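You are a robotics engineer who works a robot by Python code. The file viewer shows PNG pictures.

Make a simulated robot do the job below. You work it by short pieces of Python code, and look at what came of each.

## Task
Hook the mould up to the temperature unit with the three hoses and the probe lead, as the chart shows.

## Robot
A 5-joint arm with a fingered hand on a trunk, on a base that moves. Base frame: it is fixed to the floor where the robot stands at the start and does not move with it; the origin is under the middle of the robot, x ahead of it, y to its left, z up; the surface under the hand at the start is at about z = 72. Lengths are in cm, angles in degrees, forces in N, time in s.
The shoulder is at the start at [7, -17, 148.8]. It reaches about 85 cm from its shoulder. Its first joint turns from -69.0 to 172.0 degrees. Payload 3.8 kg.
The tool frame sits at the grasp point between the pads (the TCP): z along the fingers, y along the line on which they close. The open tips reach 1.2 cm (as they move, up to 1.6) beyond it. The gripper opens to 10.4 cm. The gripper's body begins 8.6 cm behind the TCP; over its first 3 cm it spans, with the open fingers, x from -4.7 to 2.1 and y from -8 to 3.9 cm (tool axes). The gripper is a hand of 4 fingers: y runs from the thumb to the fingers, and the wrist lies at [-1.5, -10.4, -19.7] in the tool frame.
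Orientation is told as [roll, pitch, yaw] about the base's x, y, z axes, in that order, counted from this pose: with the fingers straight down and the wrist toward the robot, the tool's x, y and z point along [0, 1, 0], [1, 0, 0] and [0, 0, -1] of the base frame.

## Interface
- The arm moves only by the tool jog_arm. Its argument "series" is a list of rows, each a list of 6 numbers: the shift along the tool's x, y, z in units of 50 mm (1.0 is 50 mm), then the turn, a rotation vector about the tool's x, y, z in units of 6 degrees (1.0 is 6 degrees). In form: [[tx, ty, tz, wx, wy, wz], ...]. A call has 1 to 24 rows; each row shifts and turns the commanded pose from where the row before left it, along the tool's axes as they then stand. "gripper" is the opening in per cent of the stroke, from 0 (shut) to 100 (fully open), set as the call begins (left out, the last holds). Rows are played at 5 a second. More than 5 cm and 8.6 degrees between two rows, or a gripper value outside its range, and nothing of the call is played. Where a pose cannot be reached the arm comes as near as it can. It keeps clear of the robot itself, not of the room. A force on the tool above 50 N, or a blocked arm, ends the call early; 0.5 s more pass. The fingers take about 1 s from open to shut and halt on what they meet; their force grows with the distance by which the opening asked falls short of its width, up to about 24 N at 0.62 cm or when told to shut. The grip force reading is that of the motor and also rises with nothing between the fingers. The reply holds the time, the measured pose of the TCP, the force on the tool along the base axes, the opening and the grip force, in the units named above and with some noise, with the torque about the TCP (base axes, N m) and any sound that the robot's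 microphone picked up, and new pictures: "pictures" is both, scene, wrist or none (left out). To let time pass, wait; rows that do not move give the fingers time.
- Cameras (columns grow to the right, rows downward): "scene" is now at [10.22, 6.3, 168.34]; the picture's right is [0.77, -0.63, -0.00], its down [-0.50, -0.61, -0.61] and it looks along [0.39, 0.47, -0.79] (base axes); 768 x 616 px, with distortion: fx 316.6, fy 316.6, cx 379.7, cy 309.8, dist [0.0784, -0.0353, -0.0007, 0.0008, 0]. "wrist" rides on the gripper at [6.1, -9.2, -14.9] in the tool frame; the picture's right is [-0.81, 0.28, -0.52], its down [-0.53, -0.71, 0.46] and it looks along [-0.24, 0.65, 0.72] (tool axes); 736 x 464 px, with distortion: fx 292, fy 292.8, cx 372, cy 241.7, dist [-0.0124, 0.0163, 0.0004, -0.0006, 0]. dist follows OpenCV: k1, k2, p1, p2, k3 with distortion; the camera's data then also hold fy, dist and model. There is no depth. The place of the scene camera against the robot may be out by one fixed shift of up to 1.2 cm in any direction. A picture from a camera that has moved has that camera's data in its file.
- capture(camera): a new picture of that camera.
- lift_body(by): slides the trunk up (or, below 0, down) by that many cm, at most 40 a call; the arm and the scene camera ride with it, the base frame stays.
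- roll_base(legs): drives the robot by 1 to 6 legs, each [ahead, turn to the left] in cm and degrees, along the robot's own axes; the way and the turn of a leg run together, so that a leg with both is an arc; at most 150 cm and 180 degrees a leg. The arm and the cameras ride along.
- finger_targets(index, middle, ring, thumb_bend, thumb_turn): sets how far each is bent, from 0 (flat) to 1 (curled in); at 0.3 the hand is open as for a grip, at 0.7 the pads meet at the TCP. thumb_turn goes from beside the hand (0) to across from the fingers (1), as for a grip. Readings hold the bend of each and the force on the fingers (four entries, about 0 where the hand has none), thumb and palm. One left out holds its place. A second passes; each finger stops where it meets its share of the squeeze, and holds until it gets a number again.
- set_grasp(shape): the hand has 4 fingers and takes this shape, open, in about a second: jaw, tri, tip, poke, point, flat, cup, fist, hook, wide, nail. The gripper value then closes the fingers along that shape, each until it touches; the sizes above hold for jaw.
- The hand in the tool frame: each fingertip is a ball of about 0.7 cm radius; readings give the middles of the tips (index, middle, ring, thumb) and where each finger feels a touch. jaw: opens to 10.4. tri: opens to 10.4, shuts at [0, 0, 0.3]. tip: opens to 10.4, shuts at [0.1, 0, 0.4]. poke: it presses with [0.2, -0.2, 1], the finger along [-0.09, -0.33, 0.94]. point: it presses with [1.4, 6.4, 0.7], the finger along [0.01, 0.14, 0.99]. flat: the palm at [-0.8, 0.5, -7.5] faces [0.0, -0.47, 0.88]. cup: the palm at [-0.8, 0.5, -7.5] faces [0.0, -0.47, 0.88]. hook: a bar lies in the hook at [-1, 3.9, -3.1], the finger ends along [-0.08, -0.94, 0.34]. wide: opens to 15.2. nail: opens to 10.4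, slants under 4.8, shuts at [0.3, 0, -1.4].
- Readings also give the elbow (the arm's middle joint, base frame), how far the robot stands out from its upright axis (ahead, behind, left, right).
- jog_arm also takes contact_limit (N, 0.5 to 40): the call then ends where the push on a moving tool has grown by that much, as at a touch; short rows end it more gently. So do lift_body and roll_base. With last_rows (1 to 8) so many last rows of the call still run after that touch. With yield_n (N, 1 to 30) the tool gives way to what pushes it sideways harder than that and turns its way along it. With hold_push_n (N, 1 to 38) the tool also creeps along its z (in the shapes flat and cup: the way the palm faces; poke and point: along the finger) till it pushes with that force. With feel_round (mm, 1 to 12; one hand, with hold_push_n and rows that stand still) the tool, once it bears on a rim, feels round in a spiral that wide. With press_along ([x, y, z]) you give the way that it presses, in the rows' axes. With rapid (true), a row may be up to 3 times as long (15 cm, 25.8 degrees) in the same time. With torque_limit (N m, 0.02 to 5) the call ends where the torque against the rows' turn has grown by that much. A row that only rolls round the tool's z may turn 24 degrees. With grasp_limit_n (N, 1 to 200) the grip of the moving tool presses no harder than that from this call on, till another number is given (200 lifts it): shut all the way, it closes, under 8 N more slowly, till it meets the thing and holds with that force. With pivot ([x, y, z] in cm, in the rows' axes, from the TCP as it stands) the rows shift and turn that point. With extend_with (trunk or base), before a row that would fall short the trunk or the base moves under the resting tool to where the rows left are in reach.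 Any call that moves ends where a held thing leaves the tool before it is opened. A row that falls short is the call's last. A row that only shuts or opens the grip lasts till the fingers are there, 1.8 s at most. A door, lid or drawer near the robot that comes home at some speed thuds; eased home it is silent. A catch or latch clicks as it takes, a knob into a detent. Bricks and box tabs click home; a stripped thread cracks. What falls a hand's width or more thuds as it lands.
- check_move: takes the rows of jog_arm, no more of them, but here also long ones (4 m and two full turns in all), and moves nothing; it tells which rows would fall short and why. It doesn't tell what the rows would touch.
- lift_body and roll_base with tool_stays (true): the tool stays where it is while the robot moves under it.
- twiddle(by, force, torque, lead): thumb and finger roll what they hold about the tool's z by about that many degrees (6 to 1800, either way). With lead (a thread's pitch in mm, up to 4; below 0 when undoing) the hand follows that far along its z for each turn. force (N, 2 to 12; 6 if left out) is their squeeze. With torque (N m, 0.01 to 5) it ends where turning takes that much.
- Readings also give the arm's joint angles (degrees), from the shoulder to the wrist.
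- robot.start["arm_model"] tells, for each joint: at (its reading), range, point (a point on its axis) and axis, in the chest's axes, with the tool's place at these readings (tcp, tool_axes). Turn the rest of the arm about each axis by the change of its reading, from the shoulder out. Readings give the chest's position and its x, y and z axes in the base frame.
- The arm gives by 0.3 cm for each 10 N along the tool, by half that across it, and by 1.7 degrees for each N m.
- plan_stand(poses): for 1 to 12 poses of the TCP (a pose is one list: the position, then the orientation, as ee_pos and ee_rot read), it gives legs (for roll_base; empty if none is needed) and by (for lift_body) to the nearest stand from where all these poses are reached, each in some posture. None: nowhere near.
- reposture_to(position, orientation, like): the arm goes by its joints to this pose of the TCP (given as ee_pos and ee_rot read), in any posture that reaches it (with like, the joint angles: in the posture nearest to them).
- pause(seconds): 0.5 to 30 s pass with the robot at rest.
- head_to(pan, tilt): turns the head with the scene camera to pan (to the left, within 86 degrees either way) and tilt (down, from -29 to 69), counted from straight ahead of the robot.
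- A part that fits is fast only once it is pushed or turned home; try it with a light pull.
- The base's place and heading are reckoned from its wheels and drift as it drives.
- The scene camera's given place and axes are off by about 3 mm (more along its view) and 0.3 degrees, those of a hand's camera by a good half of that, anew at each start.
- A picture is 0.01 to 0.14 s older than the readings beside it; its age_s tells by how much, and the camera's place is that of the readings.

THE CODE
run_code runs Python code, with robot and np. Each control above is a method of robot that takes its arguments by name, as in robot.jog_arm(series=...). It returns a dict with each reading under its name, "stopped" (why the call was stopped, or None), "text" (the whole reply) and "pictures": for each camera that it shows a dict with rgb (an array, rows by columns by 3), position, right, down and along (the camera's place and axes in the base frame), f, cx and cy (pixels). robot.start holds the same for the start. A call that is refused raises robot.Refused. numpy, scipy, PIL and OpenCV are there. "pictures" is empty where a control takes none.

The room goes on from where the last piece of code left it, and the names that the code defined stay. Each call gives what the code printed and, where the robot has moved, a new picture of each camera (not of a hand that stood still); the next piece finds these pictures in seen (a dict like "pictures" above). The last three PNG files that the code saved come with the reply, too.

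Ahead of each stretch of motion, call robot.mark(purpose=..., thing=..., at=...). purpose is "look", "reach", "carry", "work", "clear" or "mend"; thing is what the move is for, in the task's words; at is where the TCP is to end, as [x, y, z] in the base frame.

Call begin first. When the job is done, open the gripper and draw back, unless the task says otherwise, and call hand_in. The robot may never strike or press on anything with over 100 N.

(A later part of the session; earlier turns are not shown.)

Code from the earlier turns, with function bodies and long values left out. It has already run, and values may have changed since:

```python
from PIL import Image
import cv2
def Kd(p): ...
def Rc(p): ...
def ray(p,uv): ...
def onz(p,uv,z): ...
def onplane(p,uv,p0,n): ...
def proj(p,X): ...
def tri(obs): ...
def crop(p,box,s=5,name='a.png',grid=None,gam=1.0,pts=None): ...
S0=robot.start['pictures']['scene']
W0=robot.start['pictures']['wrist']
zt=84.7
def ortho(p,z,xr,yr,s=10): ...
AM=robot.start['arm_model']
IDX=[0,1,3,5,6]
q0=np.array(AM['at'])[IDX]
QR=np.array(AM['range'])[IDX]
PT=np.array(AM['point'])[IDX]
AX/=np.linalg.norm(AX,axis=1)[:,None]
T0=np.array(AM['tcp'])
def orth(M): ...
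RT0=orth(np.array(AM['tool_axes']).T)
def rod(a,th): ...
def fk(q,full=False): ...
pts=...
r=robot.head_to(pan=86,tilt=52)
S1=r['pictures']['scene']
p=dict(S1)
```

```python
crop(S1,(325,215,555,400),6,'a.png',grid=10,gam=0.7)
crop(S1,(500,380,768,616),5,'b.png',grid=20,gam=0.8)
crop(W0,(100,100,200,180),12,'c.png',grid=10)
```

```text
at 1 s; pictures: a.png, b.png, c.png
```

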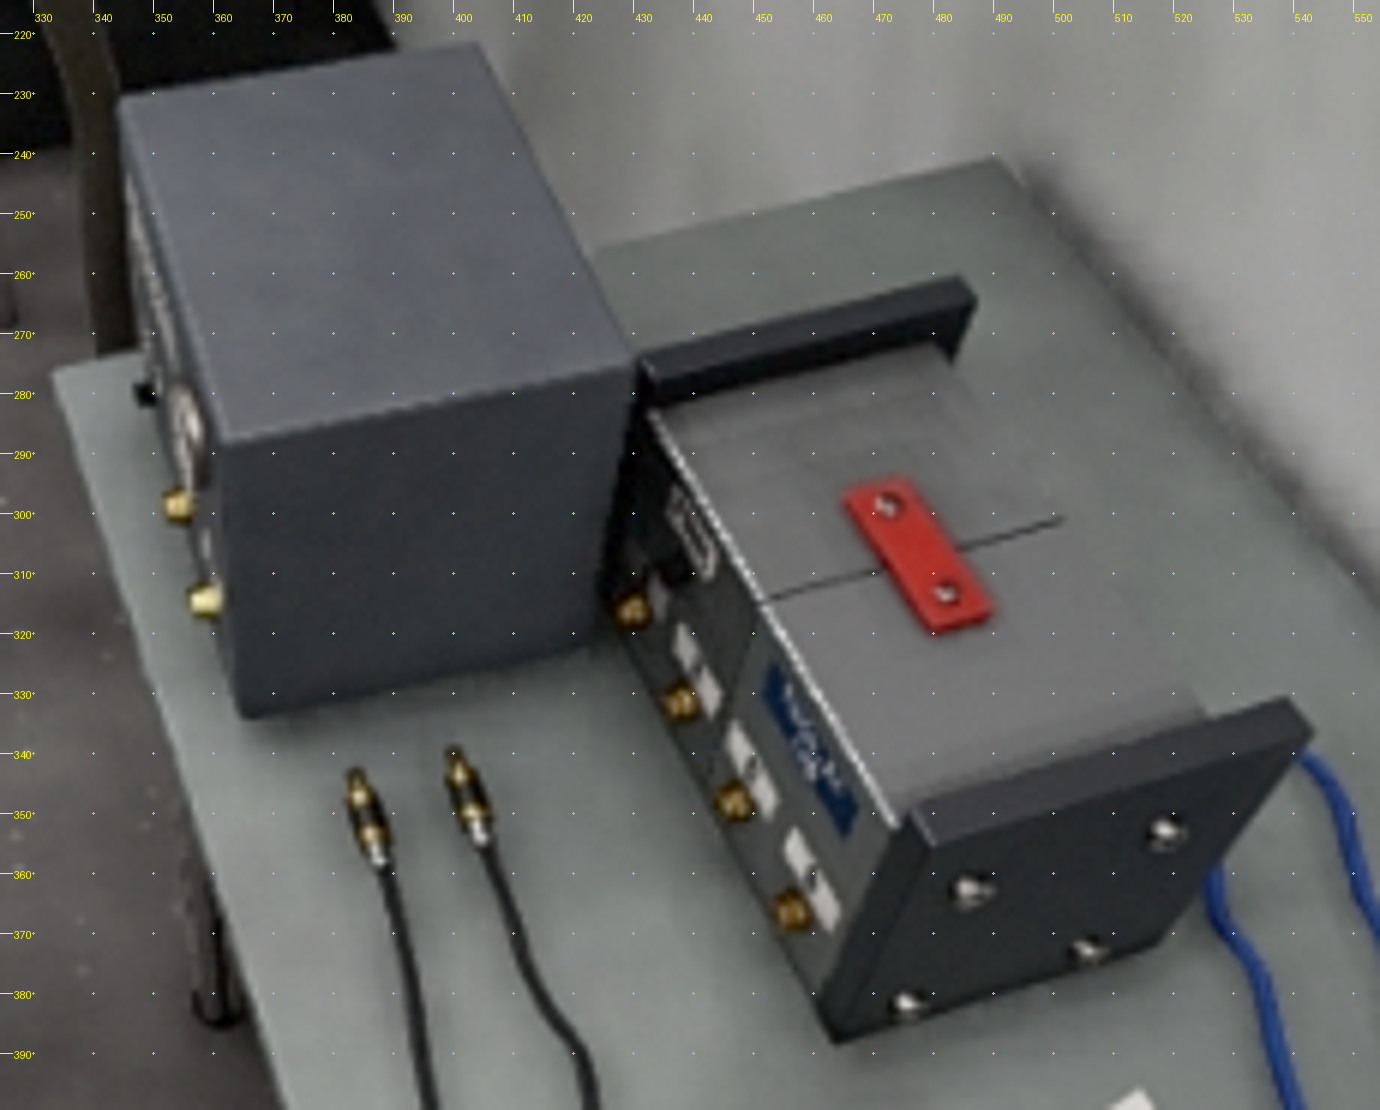

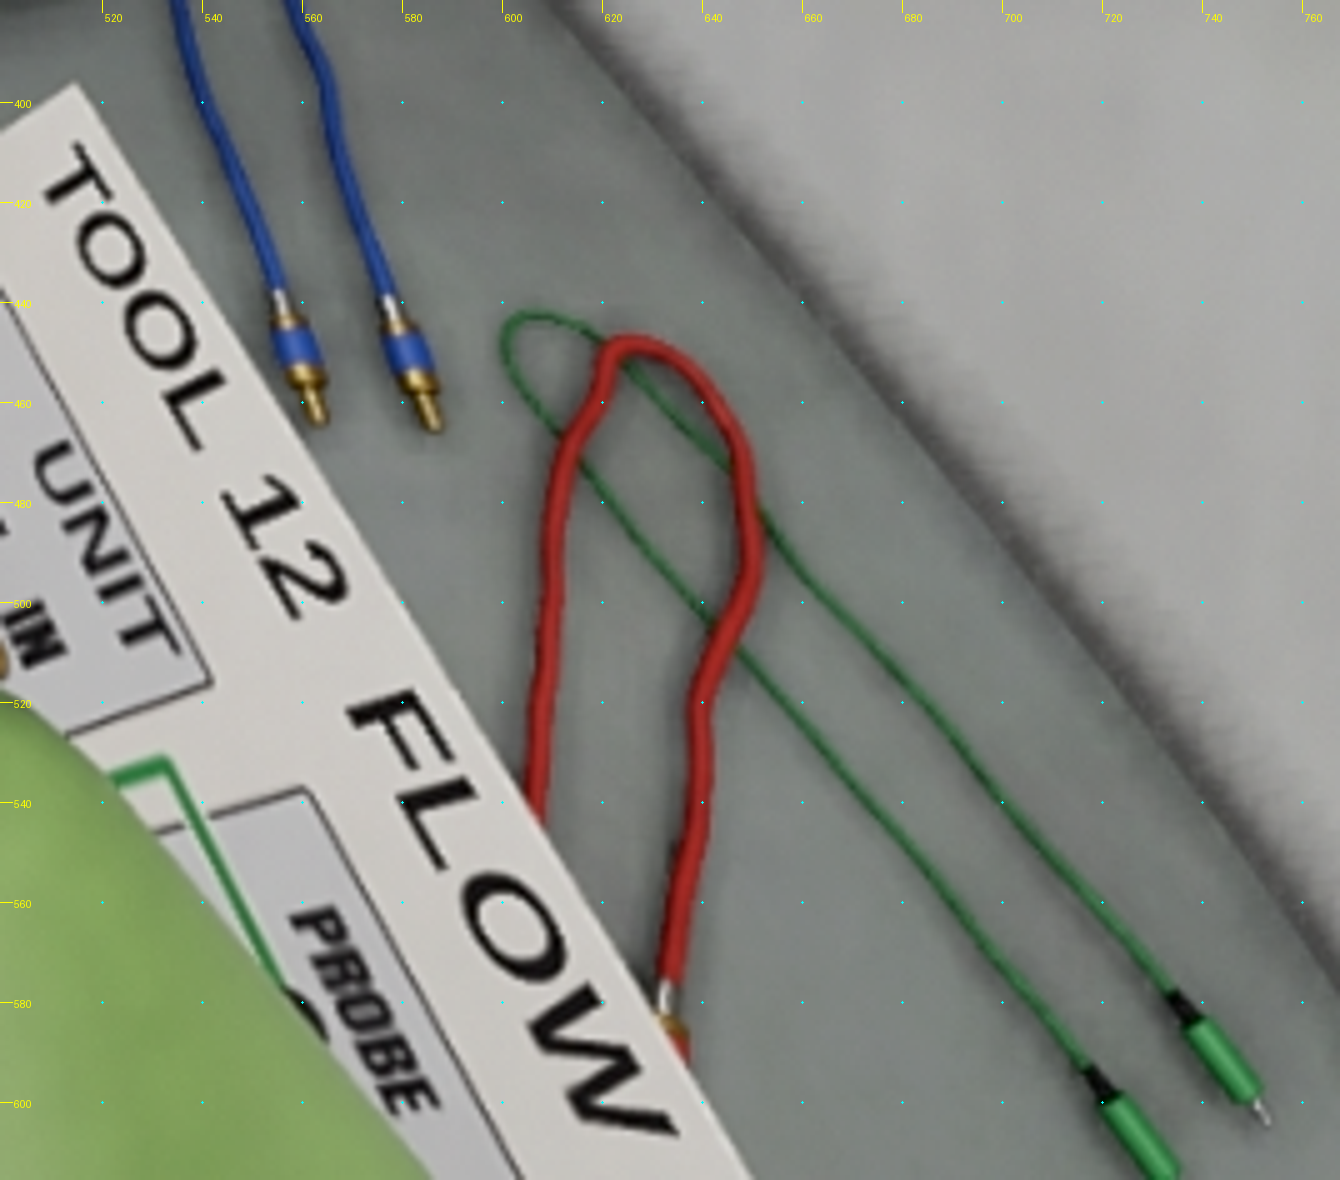

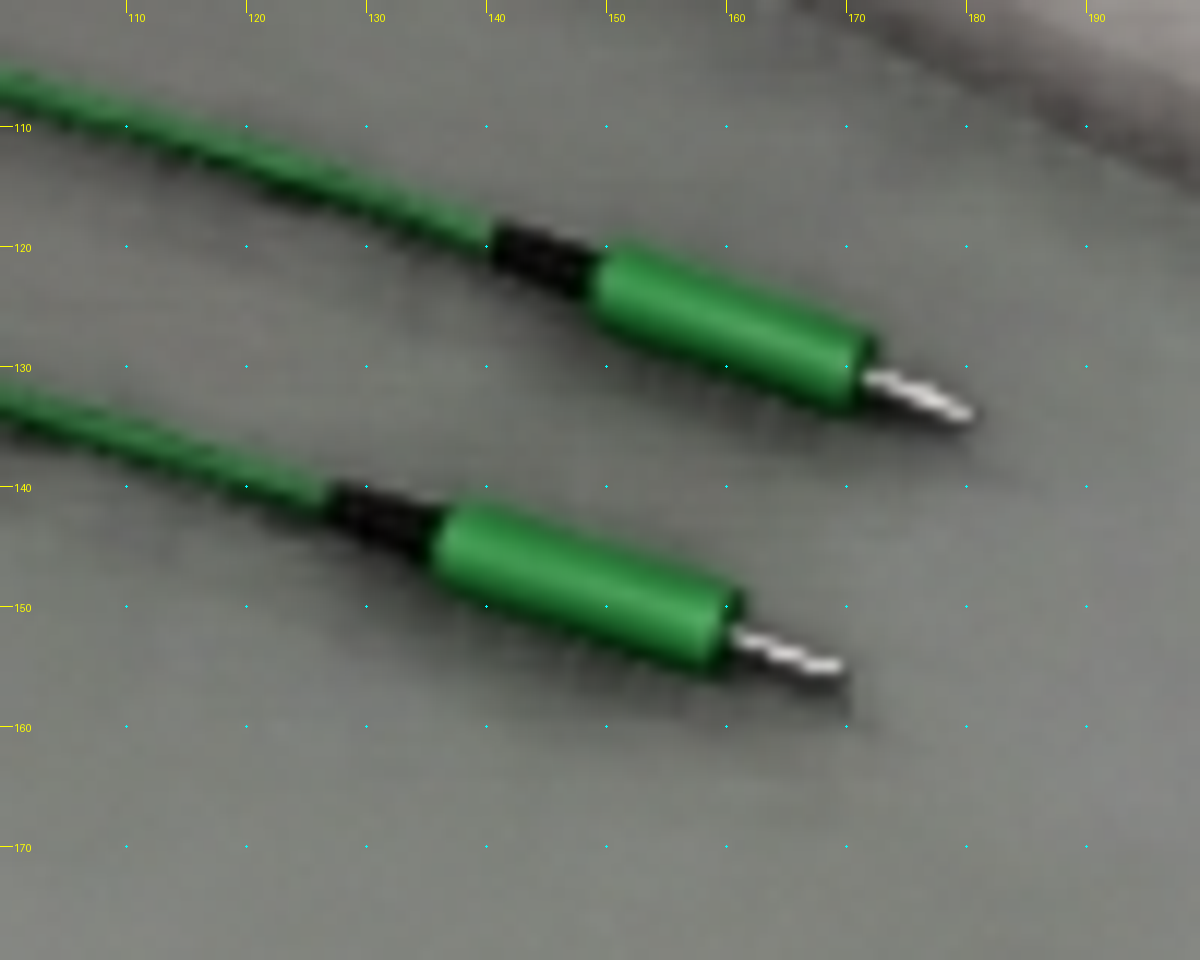

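```python
TH=13.7
def Rz(d): return rod(np.array([0,0,1.]),np.radians(d))
RTB=Rz(TH)
def tb(X): return np.array(X)@RTB   # base->table
def bt(X): return np.array(X)@RTB.T
for k,v in {'tabFL':(333,376.5),'tabBL':(491,240.3),'tabF':(409,516),'unitFRb':(365,334.5),'unitBRb':(424,322),'mouldFRb':(463.5,389),'mouldBRb':(517,371.5)}.items():
    print(k,tb(onz(S1,v,zt)))
def vert(p,top,B):
    o,v=ray(p,top); t=((B-o)[:2]@v[:2])/(v[:2]@v[:2]); return o+t*v
ut=vert(S1,(361,288),onz(S1,(365,334.5),zt)); print('unit top',tb(ut))
for v in [(344,231),(403.5,221.5),(430,275),(361,288)]: print(tb(onz(S1,v,ut[2])))
mt=vert(S1,(480,355),onz(S1,(463.5,389),zt)); print('mould top',tb(mt))
for v in [(480,355),(543,337),(431,274),(484,260.5)]: print(tb(onz(S1,v,mt[2])))
U=RTB[:,0];V=RTB[:,1];Z=np.array([0,0,1.])
print('mould ports')
for uu in (40.5,39.5):
  for v in [(429.7,316),(438,331.5),(446.5,348.3),(456,366.5)]: print(tb(onplane(S1,v,uu*U,U)))
print('probe',tb(onplane(S1,(436,308),40.5*U,U)))
print('ports tri')
for a,b in [((293.2,322.5),(429.7,316)),((307.5,332.7),(438,331.5)),((322,343),(446.5,348.3)),((338,354),(456,366.5)),((203,346),(354,298.7)),((217,359.3),(358.3,314.5)),((186,330),(348.5,280))]:
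    X,e=tri([(S0,a),(S1,b)]);print(tb(X),e)
print('chart')
bl=onz(S0,(349,451),zt);br=onz(S0,(518,598),zt);print(tb(bl),tb(br))
print(tb(onplane(S0,(387.5,353),bl,V)),tb(onplane(S0,(616.5,504),br,V)))
print(tb(tri([(S0,(387.5,353)),(S1,(514.7,396.3))])[0]),tb(tri([(S0,(349,451)),(S1,(424,459.5))])[0]))
zp=zt+0.9
for k,vs in {'blue1':[(563.3,464.3),(561,456),(557,443),(555,438)],'blue2':[(586.7,465.5),(584,457),(579,444),(576.5,438.5)],'blk1':[(383.5,343),(387.5,358.5)],'blk2':[(400,339.3),(404.7,355)],'red':[(632.5,583),(633,576)],'g':[(753,604),(749.5,598.5),(738,584),(734,578)]}.items():
    print(k,[tb(onz(S1,v,zp)) for v in vs])
for vs in [[(180.6,134.2),(171.3,130.7),(149.3,123),(140.5,120)],[(170,155.3),(160.2,152.2),(136,144.3),(126.7,141.3)]]:
    print([tb(onz(W0,v,zt+.6)) for v in vs])
```

```text
tabFL [ 7.22 50.03 84.7 ]
tabBL [80.52 89.07 84.7 ]
tabF [15.99 12.59 84.7 ]
unitFRb [19.97 61.07 84.7 ]
unitBRb [39.62 59.89 84.7 ]
mouldFRb [41.08 35.27 84.7 ]
mouldBRb [58.09 35.57 84.7 ]
unit top [ 19.73  61.12 106.64]
[ 21.14  85.2  106.64]
[ 40.08  84.02 106.64]
[ 38.77  59.94 106.64]
[ 19.73  61.12 106.64]
mould top [ 41.07  35.27 103.41]
[ 41.07  35.27 103.41]
[ 57.71  35.23 103.41]
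[ 40.84  63.   103.41]
[ 57.71  63.27 103.41]
mould ports
[40.5  58.67 89.13]
[40.5  52.47 89.22]
[40.5  46.49 88.97]
[40.5  40.4  88.89]
[39.5  57.09 91.52]
[39.5  51.09 91.61]
[39.5  45.29 91.37]
[39.5  39.38 91.29]
probe [40.5  56.24 96.06]
ports tri
[40.84 59.2  88.34] [array([0. , 0.1]), array([ 0., -0.])]
[40.22 52.08 89.88] [array([-0., -0.]), array([-0.,  0.])]
[39.76 45.6  90.87] [array([0. , 0.2]), array([ 0.1, -0.2])]
[40.33 40.24 89.43] [array([0.1, 0.3]), array([ 0.1, -0.3])]
[19.16 69.38 93.2 ] [array([0. , 0.1]), array([ 0. , -0.1])]
[19.06 64.38 91.39] [array([0. , 0.1]), array([ 0., -0.])]
[19.49 77.48 93.35] [array([0. , 0.1]), array([ 0. , -0.1])]
chart
[23.47 22.24 84.7 ] [ 23.24 -20.42  84.7 ]
[ 38.74  22.24 111.1 ] [ 38.59 -20.42 111.15]
[ 38.08  21.79 112.45] [22.87 21.32 88.52]
blue1 [array([54.13, 11.33, 85.6 ]), array([54.8, 13. , 85.6]), array([55.8 , 15.75, 85.6 ]), array([56.09, 16.88, 85.6 ])]
blue2 [array([59.1 ,  9.57, 85.6 ]), array([59.78, 11.27, 85.6 ]), array([60.67, 14.05, 85.6 ]), array([60.97, 15.29, 85.6 ])]
blk1 [array([24.37, 55.75, 85.6 ]), array([23.81, 50.28, 85.6 ])]
blk2 [array([29.65, 55.47, 85.6 ]), array([29.08, 49.83, 85.6 ])]
red [array([ 53.13, -10.41,  85.6 ]), array([54.01, -9.57, 85.6 ])]
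g [array([ 73.47, -22.11,  85.6 ]), array([ 73.42, -20.97,  85.6 ]), array([ 72.97, -17.95,  85.6 ]), array([ 72.97, -16.82,  85.6 ])]
[array([ 73.59, -21.8 ,  85.3 ]), array([ 73.46, -20.44,  85.3 ]), array([ 73.03, -17.42,  85.3 ]), array([ 72.85, -16.27,  85.3 ])]
[array([ 68.4 , -22.35,  85.3 ]), array([ 68.22, -21.03,  85.3 ]), array([ 67.84, -17.93,  85.3 ]), array([ 67.69, -16.79,  85.3 ])]
at 1 s; pictures: none, as the robot has not moved
```

```python
# fast batched FK
def rodb(a,th):
    K=np.array([[0,-a[2],a[1]],[a[2],0,-a[0]],[-a[1],a[0],0]])
    return np.eye(3)+np.sin(th)[:,None,None]*K+(1-np.cos(th))[:,None,None]*(K@K)
def fkb(Q):
    N=len(Q);R=np.tile(np.eye(3),(N,1,1));t=np.zeros((N,3));pts=[]
    for i in range(5):
        pts.append(R@PT[i]+t)
        Ri=rodb(AX[i],np.radians(Q[:,i]-q0[i])); t=t+np.einsum('nij,nj->ni',R,PT[i]-Ri@PT[i]); R=R@Ri
    return R@T0+t,R@RT0,np.stack(pts,1)
A7=RT0.T@AX[4]
def toolR(az,opt,a,phi=0):
    # plug direction azimuth az; opt +1 (tip to tool +x) / -1 ; a tilt; phi: hand leans to the right of the plug direction
    d=np.array([np.cos(np.radians(az)),np.sin(np.radians(az)),0]);l=np.cross(Z,d)
    z0=-Z*np.cos(np.radians(phi))+l*np.sin(np.radians(phi))
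    ca,sa=np.cos(np.radians(a)),np.sin(np.radians(a))
    z=z0*ca+d*sa; x=opt*(d*ca-z0*sa); return np.array([x,np.cross(z,x),z]).T
def family(Rw,P,N=60000,seed=0):
    rng=np.random.default_rng(seed)
    q1=rng.uniform(QR[0,0]+2,120,N);q2=rng.uniform(QR[1,0]+2,QR[1,1]-2,N);q4=rng.uniform(8,140,N)
    aw=Rw@A7
    ez=-np.cos(np.radians(q2))*np.cos(np.radians(q1));fz=np.sin(np.radians(q1))
    rr=np.hypot(ez,fz);ok=rr>abs(aw[2]);q1,q2,q4,ez,fz,rr=[x[ok] for x in (q1,q2,q4,ez,fz,rr)]
    s=np.arctan2(fz,ez)+rng.choice([-1,1],len(q1))*np.arccos(aw[2]/rr)
    q6=(np.degrees(s)-q4+180)%360-180;ok=abs(q6)<110
    Q=np.stack([q1,q2,q4,q6,0*q1],1)[ok]
    p,R,pts=fkb(Q)
    up=R[:,2,:];upw=Rw[2]
    pa=up-np.outer(up@A7,A7);pb=upw-(upw@A7)*A7
    Q[:,4]=np.degrees(np.arctan2(np.cross(pb,pa)@A7,pa@pb))
    Q=Q[abs(Q[:,4])<168];p,R,pts=fkb(Q)
    M=Rw@R.transpose(0,2,1);h=np.arctan2(M[:,1,0],M[:,0,0])
    Rh=rodb(Z,h);C=P-np.einsum('nij,nj->ni',Rh,p)
    W=np.einsum('nij,nkj->nki',Rh,pts)+C[:,None]
    return Q,C,np.degrees(h),W,np.abs(M[:,2,2]-1).max()
def dbox(X,c,hs,R=np.eye(3)):
    d=np.abs((X-c)@R)-hs; return np.linalg.norm(np.maximum(d,0),axis=-1)+np.minimum(d.max(-1),0)
OB={'unit':(np.array([29.9,72.6,95.7]),np.array([9.5,12,11]),Rz(-3.35)),
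'mould':(np.array([49.4,49.2,93]),np.array([8.5,12,8.3]),np.eye(3)),
'plateR':(np.array([49.4,36.2,94.05]),np.array([8.5,1,9.35]),np.eye(3)),
'plateL':(np.array([49.4,62.2,94.05]),np.array([8.5,1,9.35]),np.eye(3)),
'chart':(np.array([31.05,0.9,97.9]),np.array([0.4,21.4,15.4]),rod(np.array([0,1.,0]),np.radians(30))),
'wall':(np.array([92,30,100.]),np.array([10,200,200]),np.eye(3)),
'table':(np.array([48.2,27.8,82.7]),np.array([32.3,61.3,2]),np.eye(3))}
def dobs(X,skip=()): return np.min([dbox(X,*b) for k,b in OB.items() if k not in skip],0)
def armclear(W):
    ts=np.linspace(0,1,8)[None,:,None]
    ua=W[:,1,None]*(1-ts)+W[:,2,None]*ts;fa=W[:,2,None]*(1-ts)+W[:,3,None]*ts
    return np.minimum(dobs(ua).min(1)-6,dobs(fa).min(1)-4.5)
def baseok(C,h):
    return (C[:,0]<1)&(C[:,0]>-28)&(np.hypot(C[:,0]-20.7,C[:,1]-85.5)>36)&(np.hypot(C[:,0]-20.7,C[:,1]+30)>35)&(C[:,2]<148.8)&(C[:,2]>105)
import matplotlib
matplotlib.use('Agg')
import matplotlib.pyplot as plt
def show(cases,name):
    fig,axs=plt.subplots(2,len(cases),figsize=(4*len(cases),9))
    for i,(nm,Rw,P) in enumerate(cases):
        Q,C,h,W,e=family(Rw,np.array(P,float),400000)
        ok=baseok(C,h)&(armclear(W)>0)&(abs(h)<130)
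        print(nm,ok.sum())
        axs[0,i].scatter(C[ok,1],h[ok],c=C[ok,2],s=4,vmin=105,vmax=149,cmap='jet');axs[0,i].set_title(nm+' (v,heading) col=z')
        axs[1,i].scatter(C[ok,1],C[ok,0],c=h[ok],s=4,vmin=-60,vmax=120,cmap='jet');axs[1,i].set_title('(v,u) col=heading')
        for k in (0,1): axs[k,i].set_xlim(110,-40);axs[k,i].grid()
        axs[0,i].set_ylim(-130,130);axs[1,i].set_ylim(-30,3)
    plt.tight_layout();plt.savefig(name,dpi=80);plt.close()
show([('blk A',toolR(84,1,15),(29.4,52.5,86)),('blue2 A',toolR(-108,1,15),(60.3,12.6,86)),('blue2 B',toolR(-108,-1,20),(60.3,12.6,86)),('red A',toolR(-135,1,15),(51.5,-11.7,86)),('red B',toolR(-135,-1,20),(51.5,-11.7,86))],'a.png')
show([('green B',toolR(-83,-1,20),(68,-19.5,86)),('portA A60',toolR(0,1,15,60),(38,58.2,89.7)),('portB B0',toolR(0,-1,20,0),(38,52,89.7)),('portB A37',toolR(0,1,15,37),(38,52,89.7)),('OUT B-20',toolR(-3,-1,20,-20),(17,70,92))],'b.png')
```

```text
Traceback (most recent call last):
  File "code8", line 53, in <module>
    import matplotlib
ModuleNotFoundError: No module named 'matplotlib'
at 1 s; pictures: none, as the robot has not moved
```

```python
def panel(x,y,c,xr,yr,cr,title,xs=20,ys=30):
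    Wd,H=380,420;im=np.full((H,Wd,3),255,np.uint8)
    fx=lambda v:((np.array(v)-xr[0])/(xr[1]-xr[0])*Wd).astype(int);fy=lambda v:((yr[1]-np.array(v))/(yr[1]-yr[0])*H).astype(int)
    for g in range(-200,200,xs):
        cv2.line(im,(int(fx(g)),0),(int(fx(g)),H),(210,210,210));cv2.putText(im,str(g),(int(fx(g)),H-4),0,.4,(0,0,0))
    for g in range(-180,200,ys):
        cv2.line(im,(0,int(fy(g))),(Wd,int(fy(g))),(210,210,210));cv2.putText(im,str(g),(2,int(fy(g))),0,.4,(0,0,0))
    if len(x):
        col=cv2.applyColorMap(np.clip((c-cr[0])/(cr[1]-cr[0])*255,0,255).astype(np.uint8)[:,None],cv2.COLORMAP_JET)[:,0,::-1]
        for a,b,k in list(zip(fx(x),fy(y),col))[:5000]: cv2.circle(im,(int(a),int(b)),1,tuple(int(t) for t in k),-1)
    cv2.putText(im,title,(30,14),0,.5,(0,0,0));cv2.rectangle(im,(0,0),(Wd-1,H-1),(0,0,0));return im
def show(cases,name):
    cols=[]
    for i,(nm,Rw,P) in enumerate(cases):
        Q,C,h,W,e=family(Rw,np.array(P,float),400000)
        ok=baseok(C,h)&(armclear(W)>0)&(abs(h)<130)
        print(nm,ok.sum(),e)
        cols.append(np.vstack([panel(C[ok,1],h[ok],C[ok,2],(110,-40),(-130,130),(105,149),nm+' (v,head) col=z'),panel(C[ok,1],C[ok,0],h[ok],(110,-40),(-30,3),(-60,120),'(v,u) col=head',ys=5)]))
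    Image.fromarray(np.hstack(cols)).save(name)
show([('blk A',toolR(84,1,15),(29.4,52.5,86)),('blue2 A',toolR(-108,1,15),(60.3,12.6,86)),('blue2 B',toolR(-108,-1,20),(60.3,12.6,86)),('red A',toolR(-135,1,15),(51.5,-11.7,86)),('red B',toolR(-135,-1,20),(51.5,-11.7,86))],'a.png')
show([('green B',toolR(-83,-1,20),(68,-19.5,86)),('portA A60',toolR(0,1,15,60),(38,58.2,89.7)),('portB B0',toolR(0,-1,20,0),(38,52,89.7)),('portB A37',toolR(0,1,15,37),(38,52,89.7)),('OUT B-20',toolR(-3,-1,20,-20),(17,70,92))],'b.png')
```

```text
blk A 14180 4.983107515510454e-08
blue2 A 0 4.983107515510454e-08
blue2 B 644 5.0814864538395454e-08
red A 191 4.983107515510454e-08
red B 0 5.0814864538395454e-08
green B 2358 5.0814864538395454e-08
portA A60 8571 5.3047092052338485e-08
portB B0 15486 5.0814864538395454e-08
portB A37 2697 5.8543543790534613e-08
OUT B-20 7682 5.340568698386505e-08
at 1 s; pictures: a.png, b.png
```

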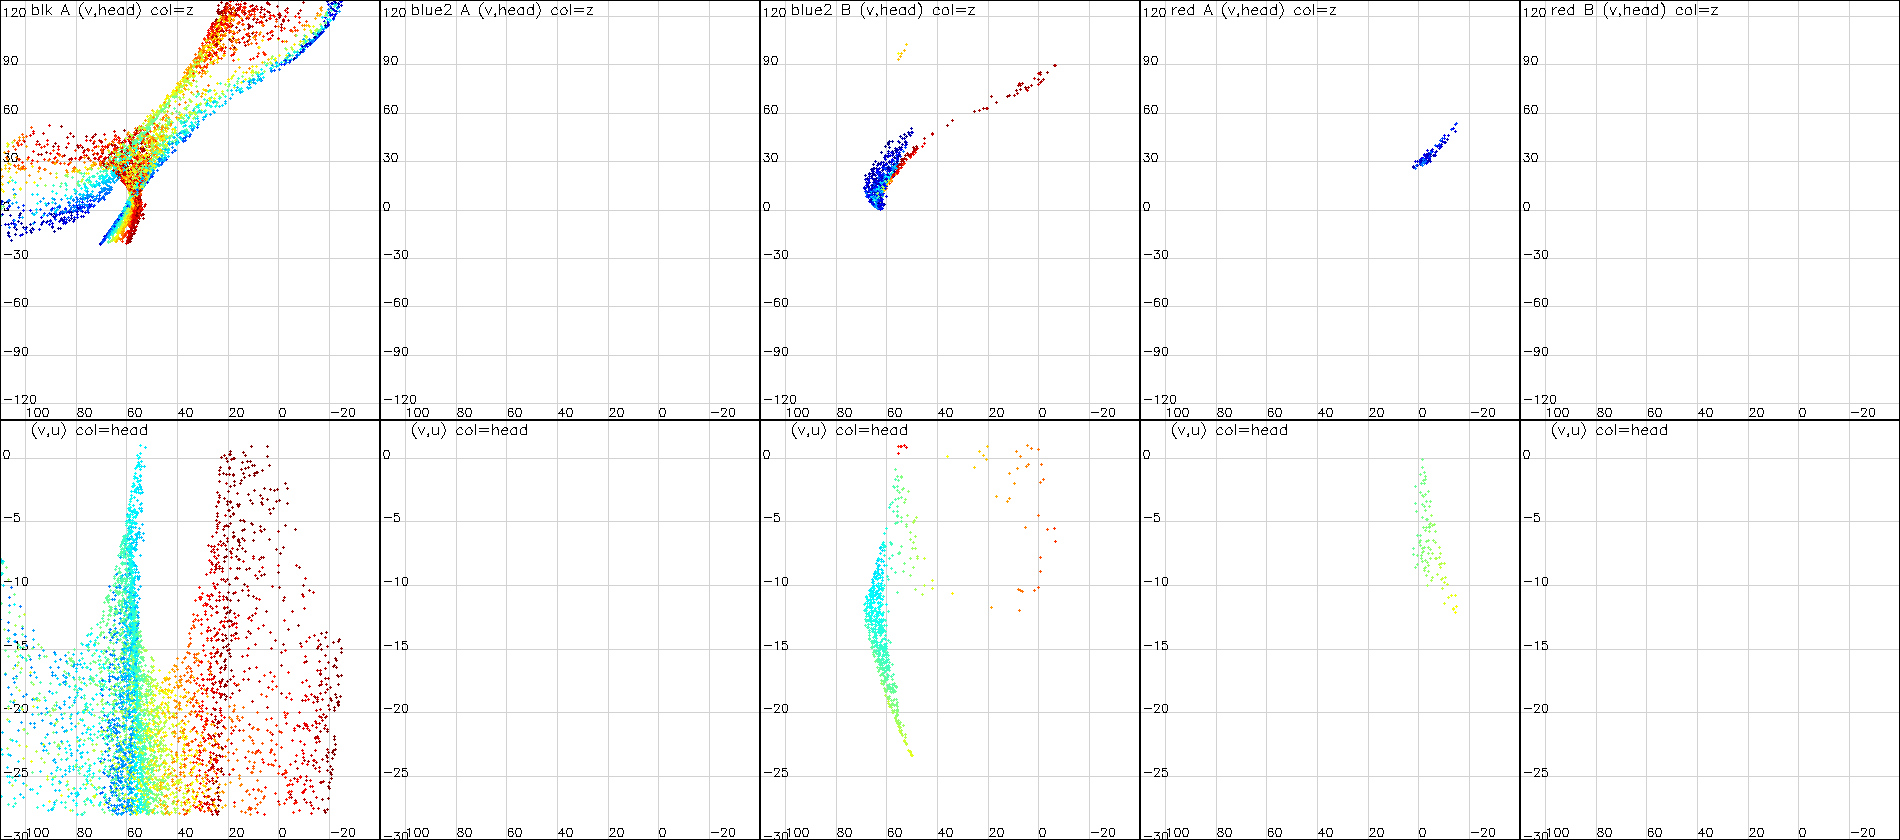

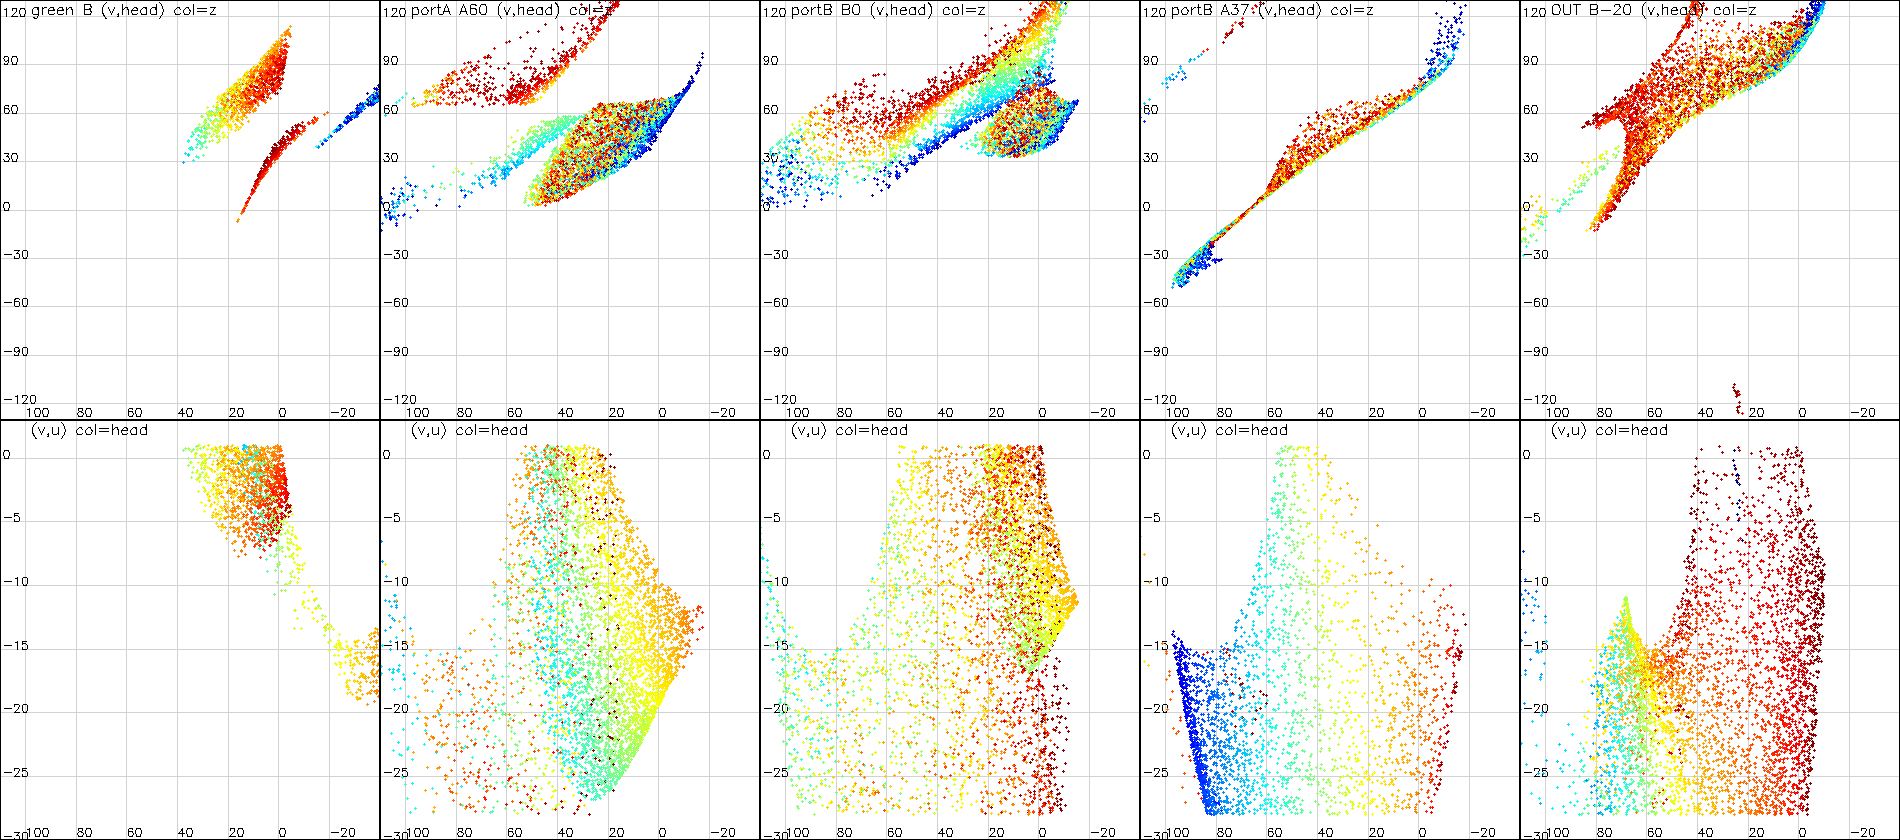

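```python
import time,datetime
robot.mark(purpose="look",thing="room on the arm's side before driving",at=[49.4,-34.2,115.4])
r=robot.set_grasp(shape='tri'); print(r['text'])
r=robot.head_to(pan=-40,tilt=48)
S2=r['pictures']['scene']
crop(S2,(0,0,768,616),2,'a.png',gam=0.6)
```

```text
time_s: 2.3
ee_pos: [49.36, -34.24, 115.37]
ee_rot: [-0.1, -0.1, 0.1]
force: [-0.3, 0.1, -0.3]
torque: [0.02, -0.01, 0.03]
finger_gap: 10.19
gripper_force: 0.1
shape: tri
bend: [0.31, 0.3, 0.92, 0.3, 0.97]
finger forces: [0.0, 0.0, 0.0, 0.0, 0.0, 0.0]
fingertips: [[0.92, 5.84, 0.28], [-0.93, 5.86, 0.45], [-2.52, -0.8, -5.09], [0.06, -5.89, 0.22]]
joint angles: [-52.9, 132.3, 0.0, 113.3, 0.0, -23.3, 132.3]
elbow: [27.11, -41.82, 160.05]
trunk travel left (down, up): [-94.0, 0.0]
robot x, y, heading: [-0.21, -0.06, -0.3]
stands out: [56.9, 27.2, 30.9, 49.7]
chest position: [-0.02, 0.04, 148.74]
chest axes: [[1.0, 0.0, 0.0], [0.0, 1.0, 0.0002], [0.0, -0.0002, 1.0]]
head pan, tilt: [85.9, 51.9]
at 5 s; pictures: scene, wrist, a.png
```

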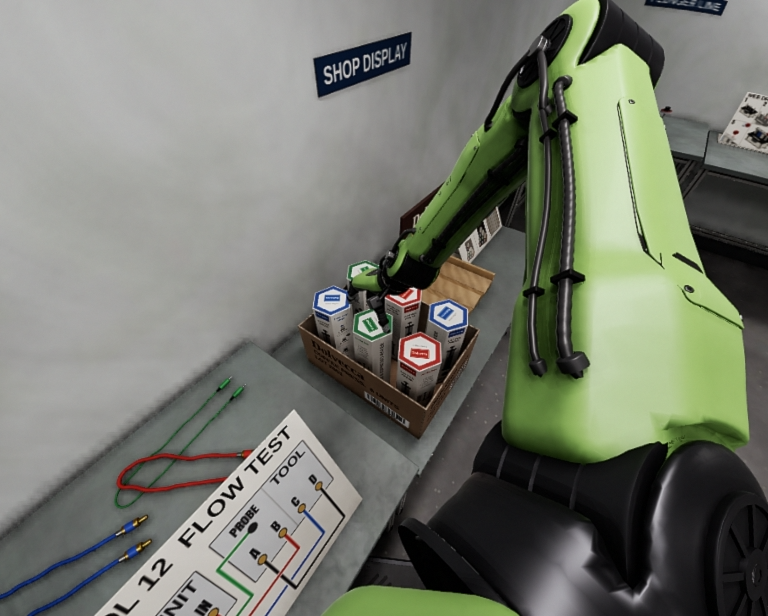

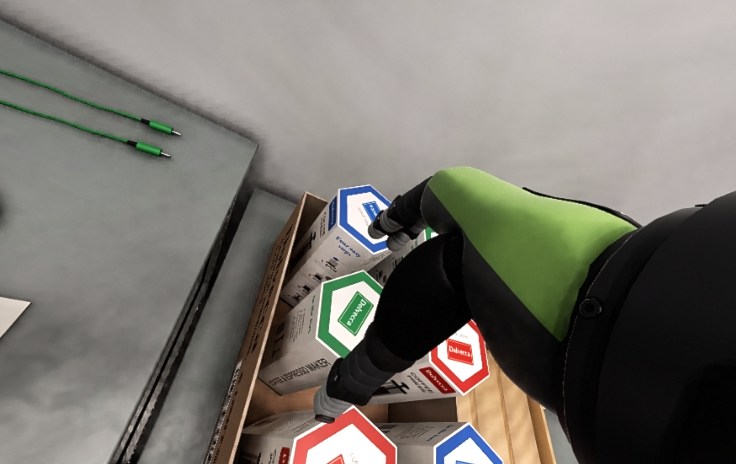

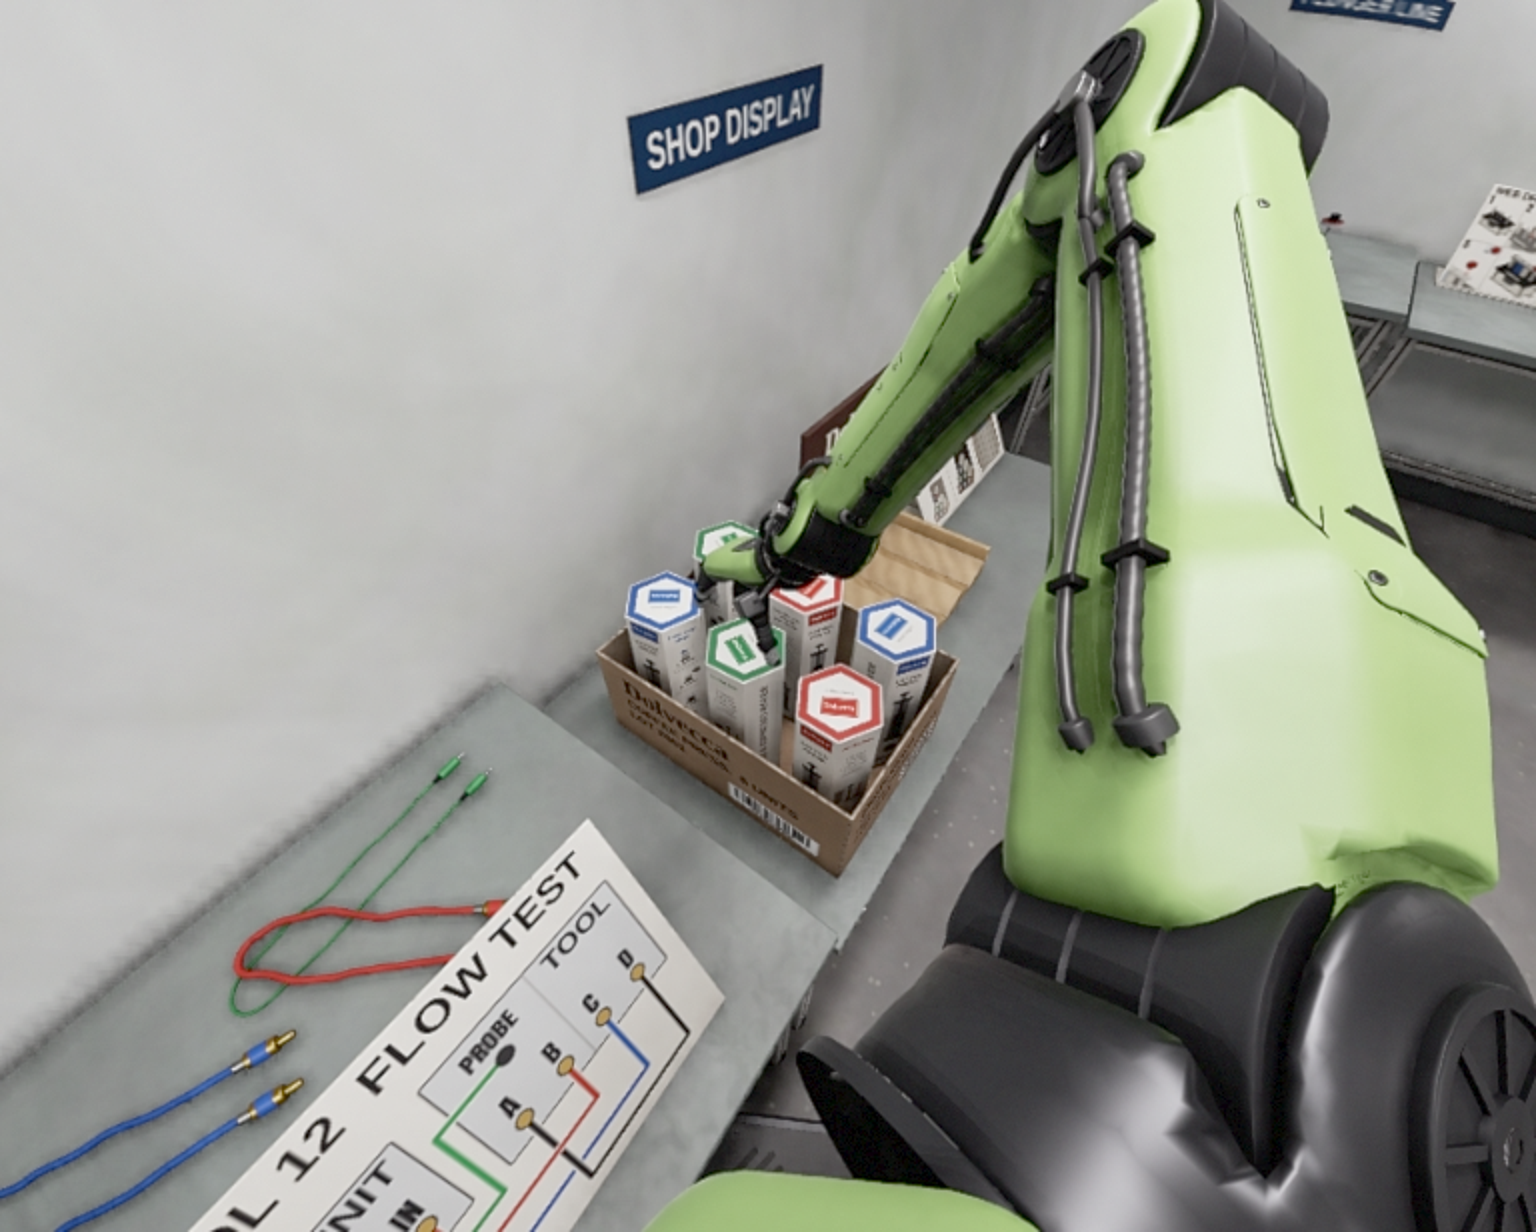

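```python
# hand spheres (tool frame), shut on a plug
def chain(pts,rs,n=3):
    out=[]
    for (a,ra),(b,rb) in zip(zip(pts[:-1],rs[:-1]),zip(pts[1:],rs[1:])):
        for t in np.linspace(0,1,n,endpoint=False): out.append(np.r_[np.array(a)*(1-t)+np.array(b)*t,ra*(1-t)+rb*t])
    out.append(np.r_[pts[-1],rs[-1]]);return out
HS=np.array(chain([(0.9,1.6,.6),(1.0,3.0,-1.2),(1.1,3.6,-4),(1.1,2.6,-8)],[.7,.8,.9,1.1])+chain([(-.9,1.6,.6),(-.9,3.0,-1.2),(-.9,3.6,-4),(-.9,2.6,-8)],[.7,.8,.9,1.1])
 +chain([(-2.5,-.8,-5.1),(-2.6,-.2,-3.2),(-2.7,2,-3.8),(-2.9,2.6,-8)],[.7,.8,.9,1.1])+chain([(0,-1.6,.5),(0,-3,-1.6),(0,-4.2,-5),(0,-4,-9.5)],[.75,.9,1.1,1.8])
 +chain([(0.4,0.8,-9),(0.2,-5,-13.5)],[1.9,2.2])+chain([(-3,0.8,-9),(-2.8,-5,-13.5)],[1.7,2.2])+chain([(-1.5,-7.15,-15.3),(-1.5,-10.4,-19.7)],[4,4.5],2)+[np.array([6.1,-9.2,-14.9,2.3])])
def handclear(P,R,skip=('table',),HS=HS):
    X=HS[:,:3]@R.T+P; return (dobs(X,skip)-HS[:,3]).min()
for nm,opt,a,P,az in [('A',1,15,(38.3,58.2,89.7),0),('A',1,25,(38.3,58.2,89.7),0),('D',1,15,(38.3,40.1,89.7),0),('B',-1,20,(38.3,52.2,89.7),0),('C',-1,20,(38.3,46.2,89.7),0),('P',-1,20,(38.3,55.2,96.5),0),('IN',-1,20,(17.2,64.7,92),-3.3)]:
    print(nm,a,[(ph,round(handclear(np.array(P)-toolR(az,opt,a,ph)[:,2]*.6,toolR(az,opt,a,ph),()),1)) for ph in range(-60,91,10)])
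```

```text
A 15 [(-60, np.float64(-10.3)), (-50, np.float64(-11.7)), (-40, np.float64(-11.7)), (-30, np.float64(-10.8)), (-20, np.float64(-9.4)), (-10, np.float64(-7.5)), (0, np.float64(-6.0)), (10, np.float64(-5.0)), (20, np.float64(-3.4)), (30, np.float64(-0.5)), (40, np.float64(-0.0)), (50, np.float64(0.2)), (60, np.float64(0.4)), (70, np.float64(0.5)), (80, np.float64(-1.5)), (90, np.float64(-1.6))]
A 25 [(-60, np.float64(-9.7)), (-50, np.float64(-12.7)), (-40, np.float64(-13.2)), (-30, np.float64(-12.6)), (-20, np.float64(-10.5)), (-10, np.float64(-8.7)), (0, np.float64(-7.2)), (10, np.float64(-6.2)), (20, np.float64(-3.6)), (30, np.float64(-1.4)), (40, np.float64(-0.0)), (50, np.float64(0.2)), (60, np.float64(0.4)), (70, np.float64(0.7)), (80, np.float64(0.9)), (90, np.float64(0.5))]
D 15 [(-60, np.float64(-6.0)), (-50, np.float64(-5.5)), (-40, np.float64(-4.4)), (-30, np.float64(-2.7)), (-20, np.float64(-1.2)), (-10, np.float64(0.9)), (0, np.float64(1.0)), (10, np.float64(1.0)), (20, np.float64(1.0)), (30, np.float64(1.0)), (40, np.float64(1.0)), (50, np.float64(1.0)), (60, np.float64(1.0)), (70, np.float64(0.1)), (80, np.float64(-2.6)), (90, np.float64(-4.3))]
B 20 [(-60, np.float64(-5.7)), (-50, np.float64(-3.2)), (-40, np.float64(-1.0)), (-30, np.float64(0.0)), (-20, np.float64(0.7)), (-10, np.float64(0.7)), (0, np.float64(0.7)), (10, np.float64(0.7)), (20, np.float64(0.7)), (30, np.float64(0.7)), (40, np.float64(0.7)), (50, np.float64(0.7)), (60, np.float64(0.7)), (70, np.float64(-2.6)), (80, np.float64(-6.3)), (90, np.float64(-5.8))]
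C 20 [(-60, np.float64(-1.5)), (-50, np.float64(0.7)), (-40, np.float64(0.7)), (-30, np.float64(0.7)), (-20, np.float64(0.7)), (-10, np.float64(0.7)), (0, np.float64(0.7)), (10, np.float64(0.7)), (20, np.float64(0.7)), (30, np.float64(0.6)), (40, np.float64(-1.0)), (50, np.float64(-0.9)), (60, np.float64(0.6)), (70, np.float64(-2.6)), (80, np.float64(-6.3)), (90, np.float64(-5.8))]
P 20 [(-60, np.float64(-5.2)), (-50, np.float64(-4.1)), (-40, np.float64(-3.5)), (-30, np.float64(-2.5)), (-20, np.float64(-1.7)), (-10, np.float64(-0.3)), (0, np.float64(0.4)), (10, np.float64(0.7)), (20, np.float64(0.7)), (30, np.float64(0.7)), (40, np.float64(0.7)), (50, np.float64(0.7)), (60, np.float64(0.7)), (70, np.float64(0.7)), (80, np.float64(0.5)), (90, np.float64(-3.1))]
IN 20 [(-60, np.float64(0.8)), (-50, np.float64(0.8)), (-40, np.float64(0.8)), (-30, np.float64(0.8)), (-20, np.float64(0.8)), (-10, np.float64(0.8)), (0, np.float64(0.8)), (10, np.float64(0.8)), (20, np.float64(0.8)), (30, np.float64(0.8)), (40, np.float64(0.8)), (50, np.float64(0.8)), (60, np.float64(0.8)), (70, np.float64(0.9)), (80, np.float64(0.6)), (90, np.float64(-0.4))]
at 5 s; pictures: none, as the robot has not moved
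```

```python
np.set_printoptions(precision=2,suppress=True,linewidth=170,legacy='1.25')
def armclear(W):
    ts=np.linspace(0,1,8)[None,:,None]
    ua=W[:,1,None]*(1-ts)+W[:,2,None]*ts;fa=W[:,2,None]*(1-ts)+W[:,3,None]*ts
    return np.minimum(dobs(ua).min(1)-7,dobs(fa).min(1)-5)
def collect(az,opt,As,phis,P,N=150000):
    out=[]
    for k,(a,ph) in enumerate([(a,ph) for a in As for ph in phis]):
        Rw=toolR(az,opt,a,ph)
        Q,C,h,W,e=family(Rw,np.array(P,float)-.6*Rw[:,2],N,k)
        ok=(C[:,0]<3)&(C[:,0]>-28)&(np.hypot(C[:,0]-20.7,C[:,1]-85.5)>36)&(np.hypot(C[:,0]-20.7,C[:,1]+30)>35)&(C[:,2]<148.8)&(C[:,2]>110)&(abs(h)<130)&(Q[:,1]>-5)&(Q[:,0]>-62)&(Q[:,1]<143)&(Q[:,2]>15)&(Q[:,2]<135)
        Q,C,h,W=Q[ok],C[ok],h[ok],W[ok]
        if len(Q)==0: continue
        cl=armclear(W);ok=cl>1
        out.append(np.c_[C,h,Q,cl,np.full(len(Q),a),np.full(len(Q),ph)][ok])
    return np.vstack(out) if out else np.zeros((0,12))
t=time.time()
TK={}
TK['blk']=collect(84,1,[12,16,20],[-4,0,4],(27,52.6,85.6))
TK['A']=collect(0,1,[17],range(52,71,3),(37,58.2,89.7))
TK['D']=collect(0,1,[17],range(-10,61,6),(37,40.1,89.7))
TK['blue']=collect(-108,-1,[16,20,24],[-4,0,4],(60.3,12.6,85.6))
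TK['blue1']=collect(-108,-1,[16,20,24],[-4,0,4],(55.3,14.4,85.6))
TK['C']=collect(0,-1,[20],range(-48,40,8),(37,46.2,89.7))
TK['B']=collect(0,-1,[20],range(-20,40,6),(37,52.2,89.7))
TK['P']=collect(0,-1,[20],range(0,50,6),(37,55.2,96.5))
TK['OUT']=collect(-3,-1,[20],range(-60,61,10),(16,70,92))
TK['OUTa']=collect(-3,1,[17],range(-10,71,8),(16,70,92))
TK['red']=collect(-132,-1,[10,15,20,25],[-4,0,4],(51.5,-11.7,85.6))
TK['redA']=collect(-132,1,[10,15,20,25],[-4,0,4],(51.5,-11.7,85.6))
TK['green']=collect(-83,-1,[16,20,24],[-4,0,4],(68,-19.5,85.6))
print(time.time()-t,{k:len(v) for k,v in TK.items()})
def showTK(keys,name,ur=(-12,3)):
    cols=[]
    for k in keys:
        D=TK[k];D=D[np.random.default_rng(0).permutation(len(D))];E=D[(D[:,0]>ur[0])&(D[:,0]<ur[1])];F=D[(D[:,0]<=ur[0])]
        cols.append(np.vstack([panel(X[:,1],X[:,3],X[:,2],(100,-30),(-40,130),(110,149),k+t) for X,t in ((E,' near'),(F,' far'))]))
    Image.fromarray(np.hstack(cols)).save(name)
showTK(['blk','A','D','blue','blue1'],'a.png');showTK(['C','B','P','OUT','OUTa'],'b.png');showTK(['red','redA','green'],'c.png')
```

```text
77.46076679229736 {'blk': 30206, 'A': 12596, 'D': 10791, 'blue': 1259, 'blue1': 778, 'C': 22829, 'B': 35189, 'P': 35985, 'OUT': 62663, 'OUTa': 23092, 'red': 0, 'redA': 266, 'green': 5268}
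at 5 s; pictures: a.png, b.png, c.png
```

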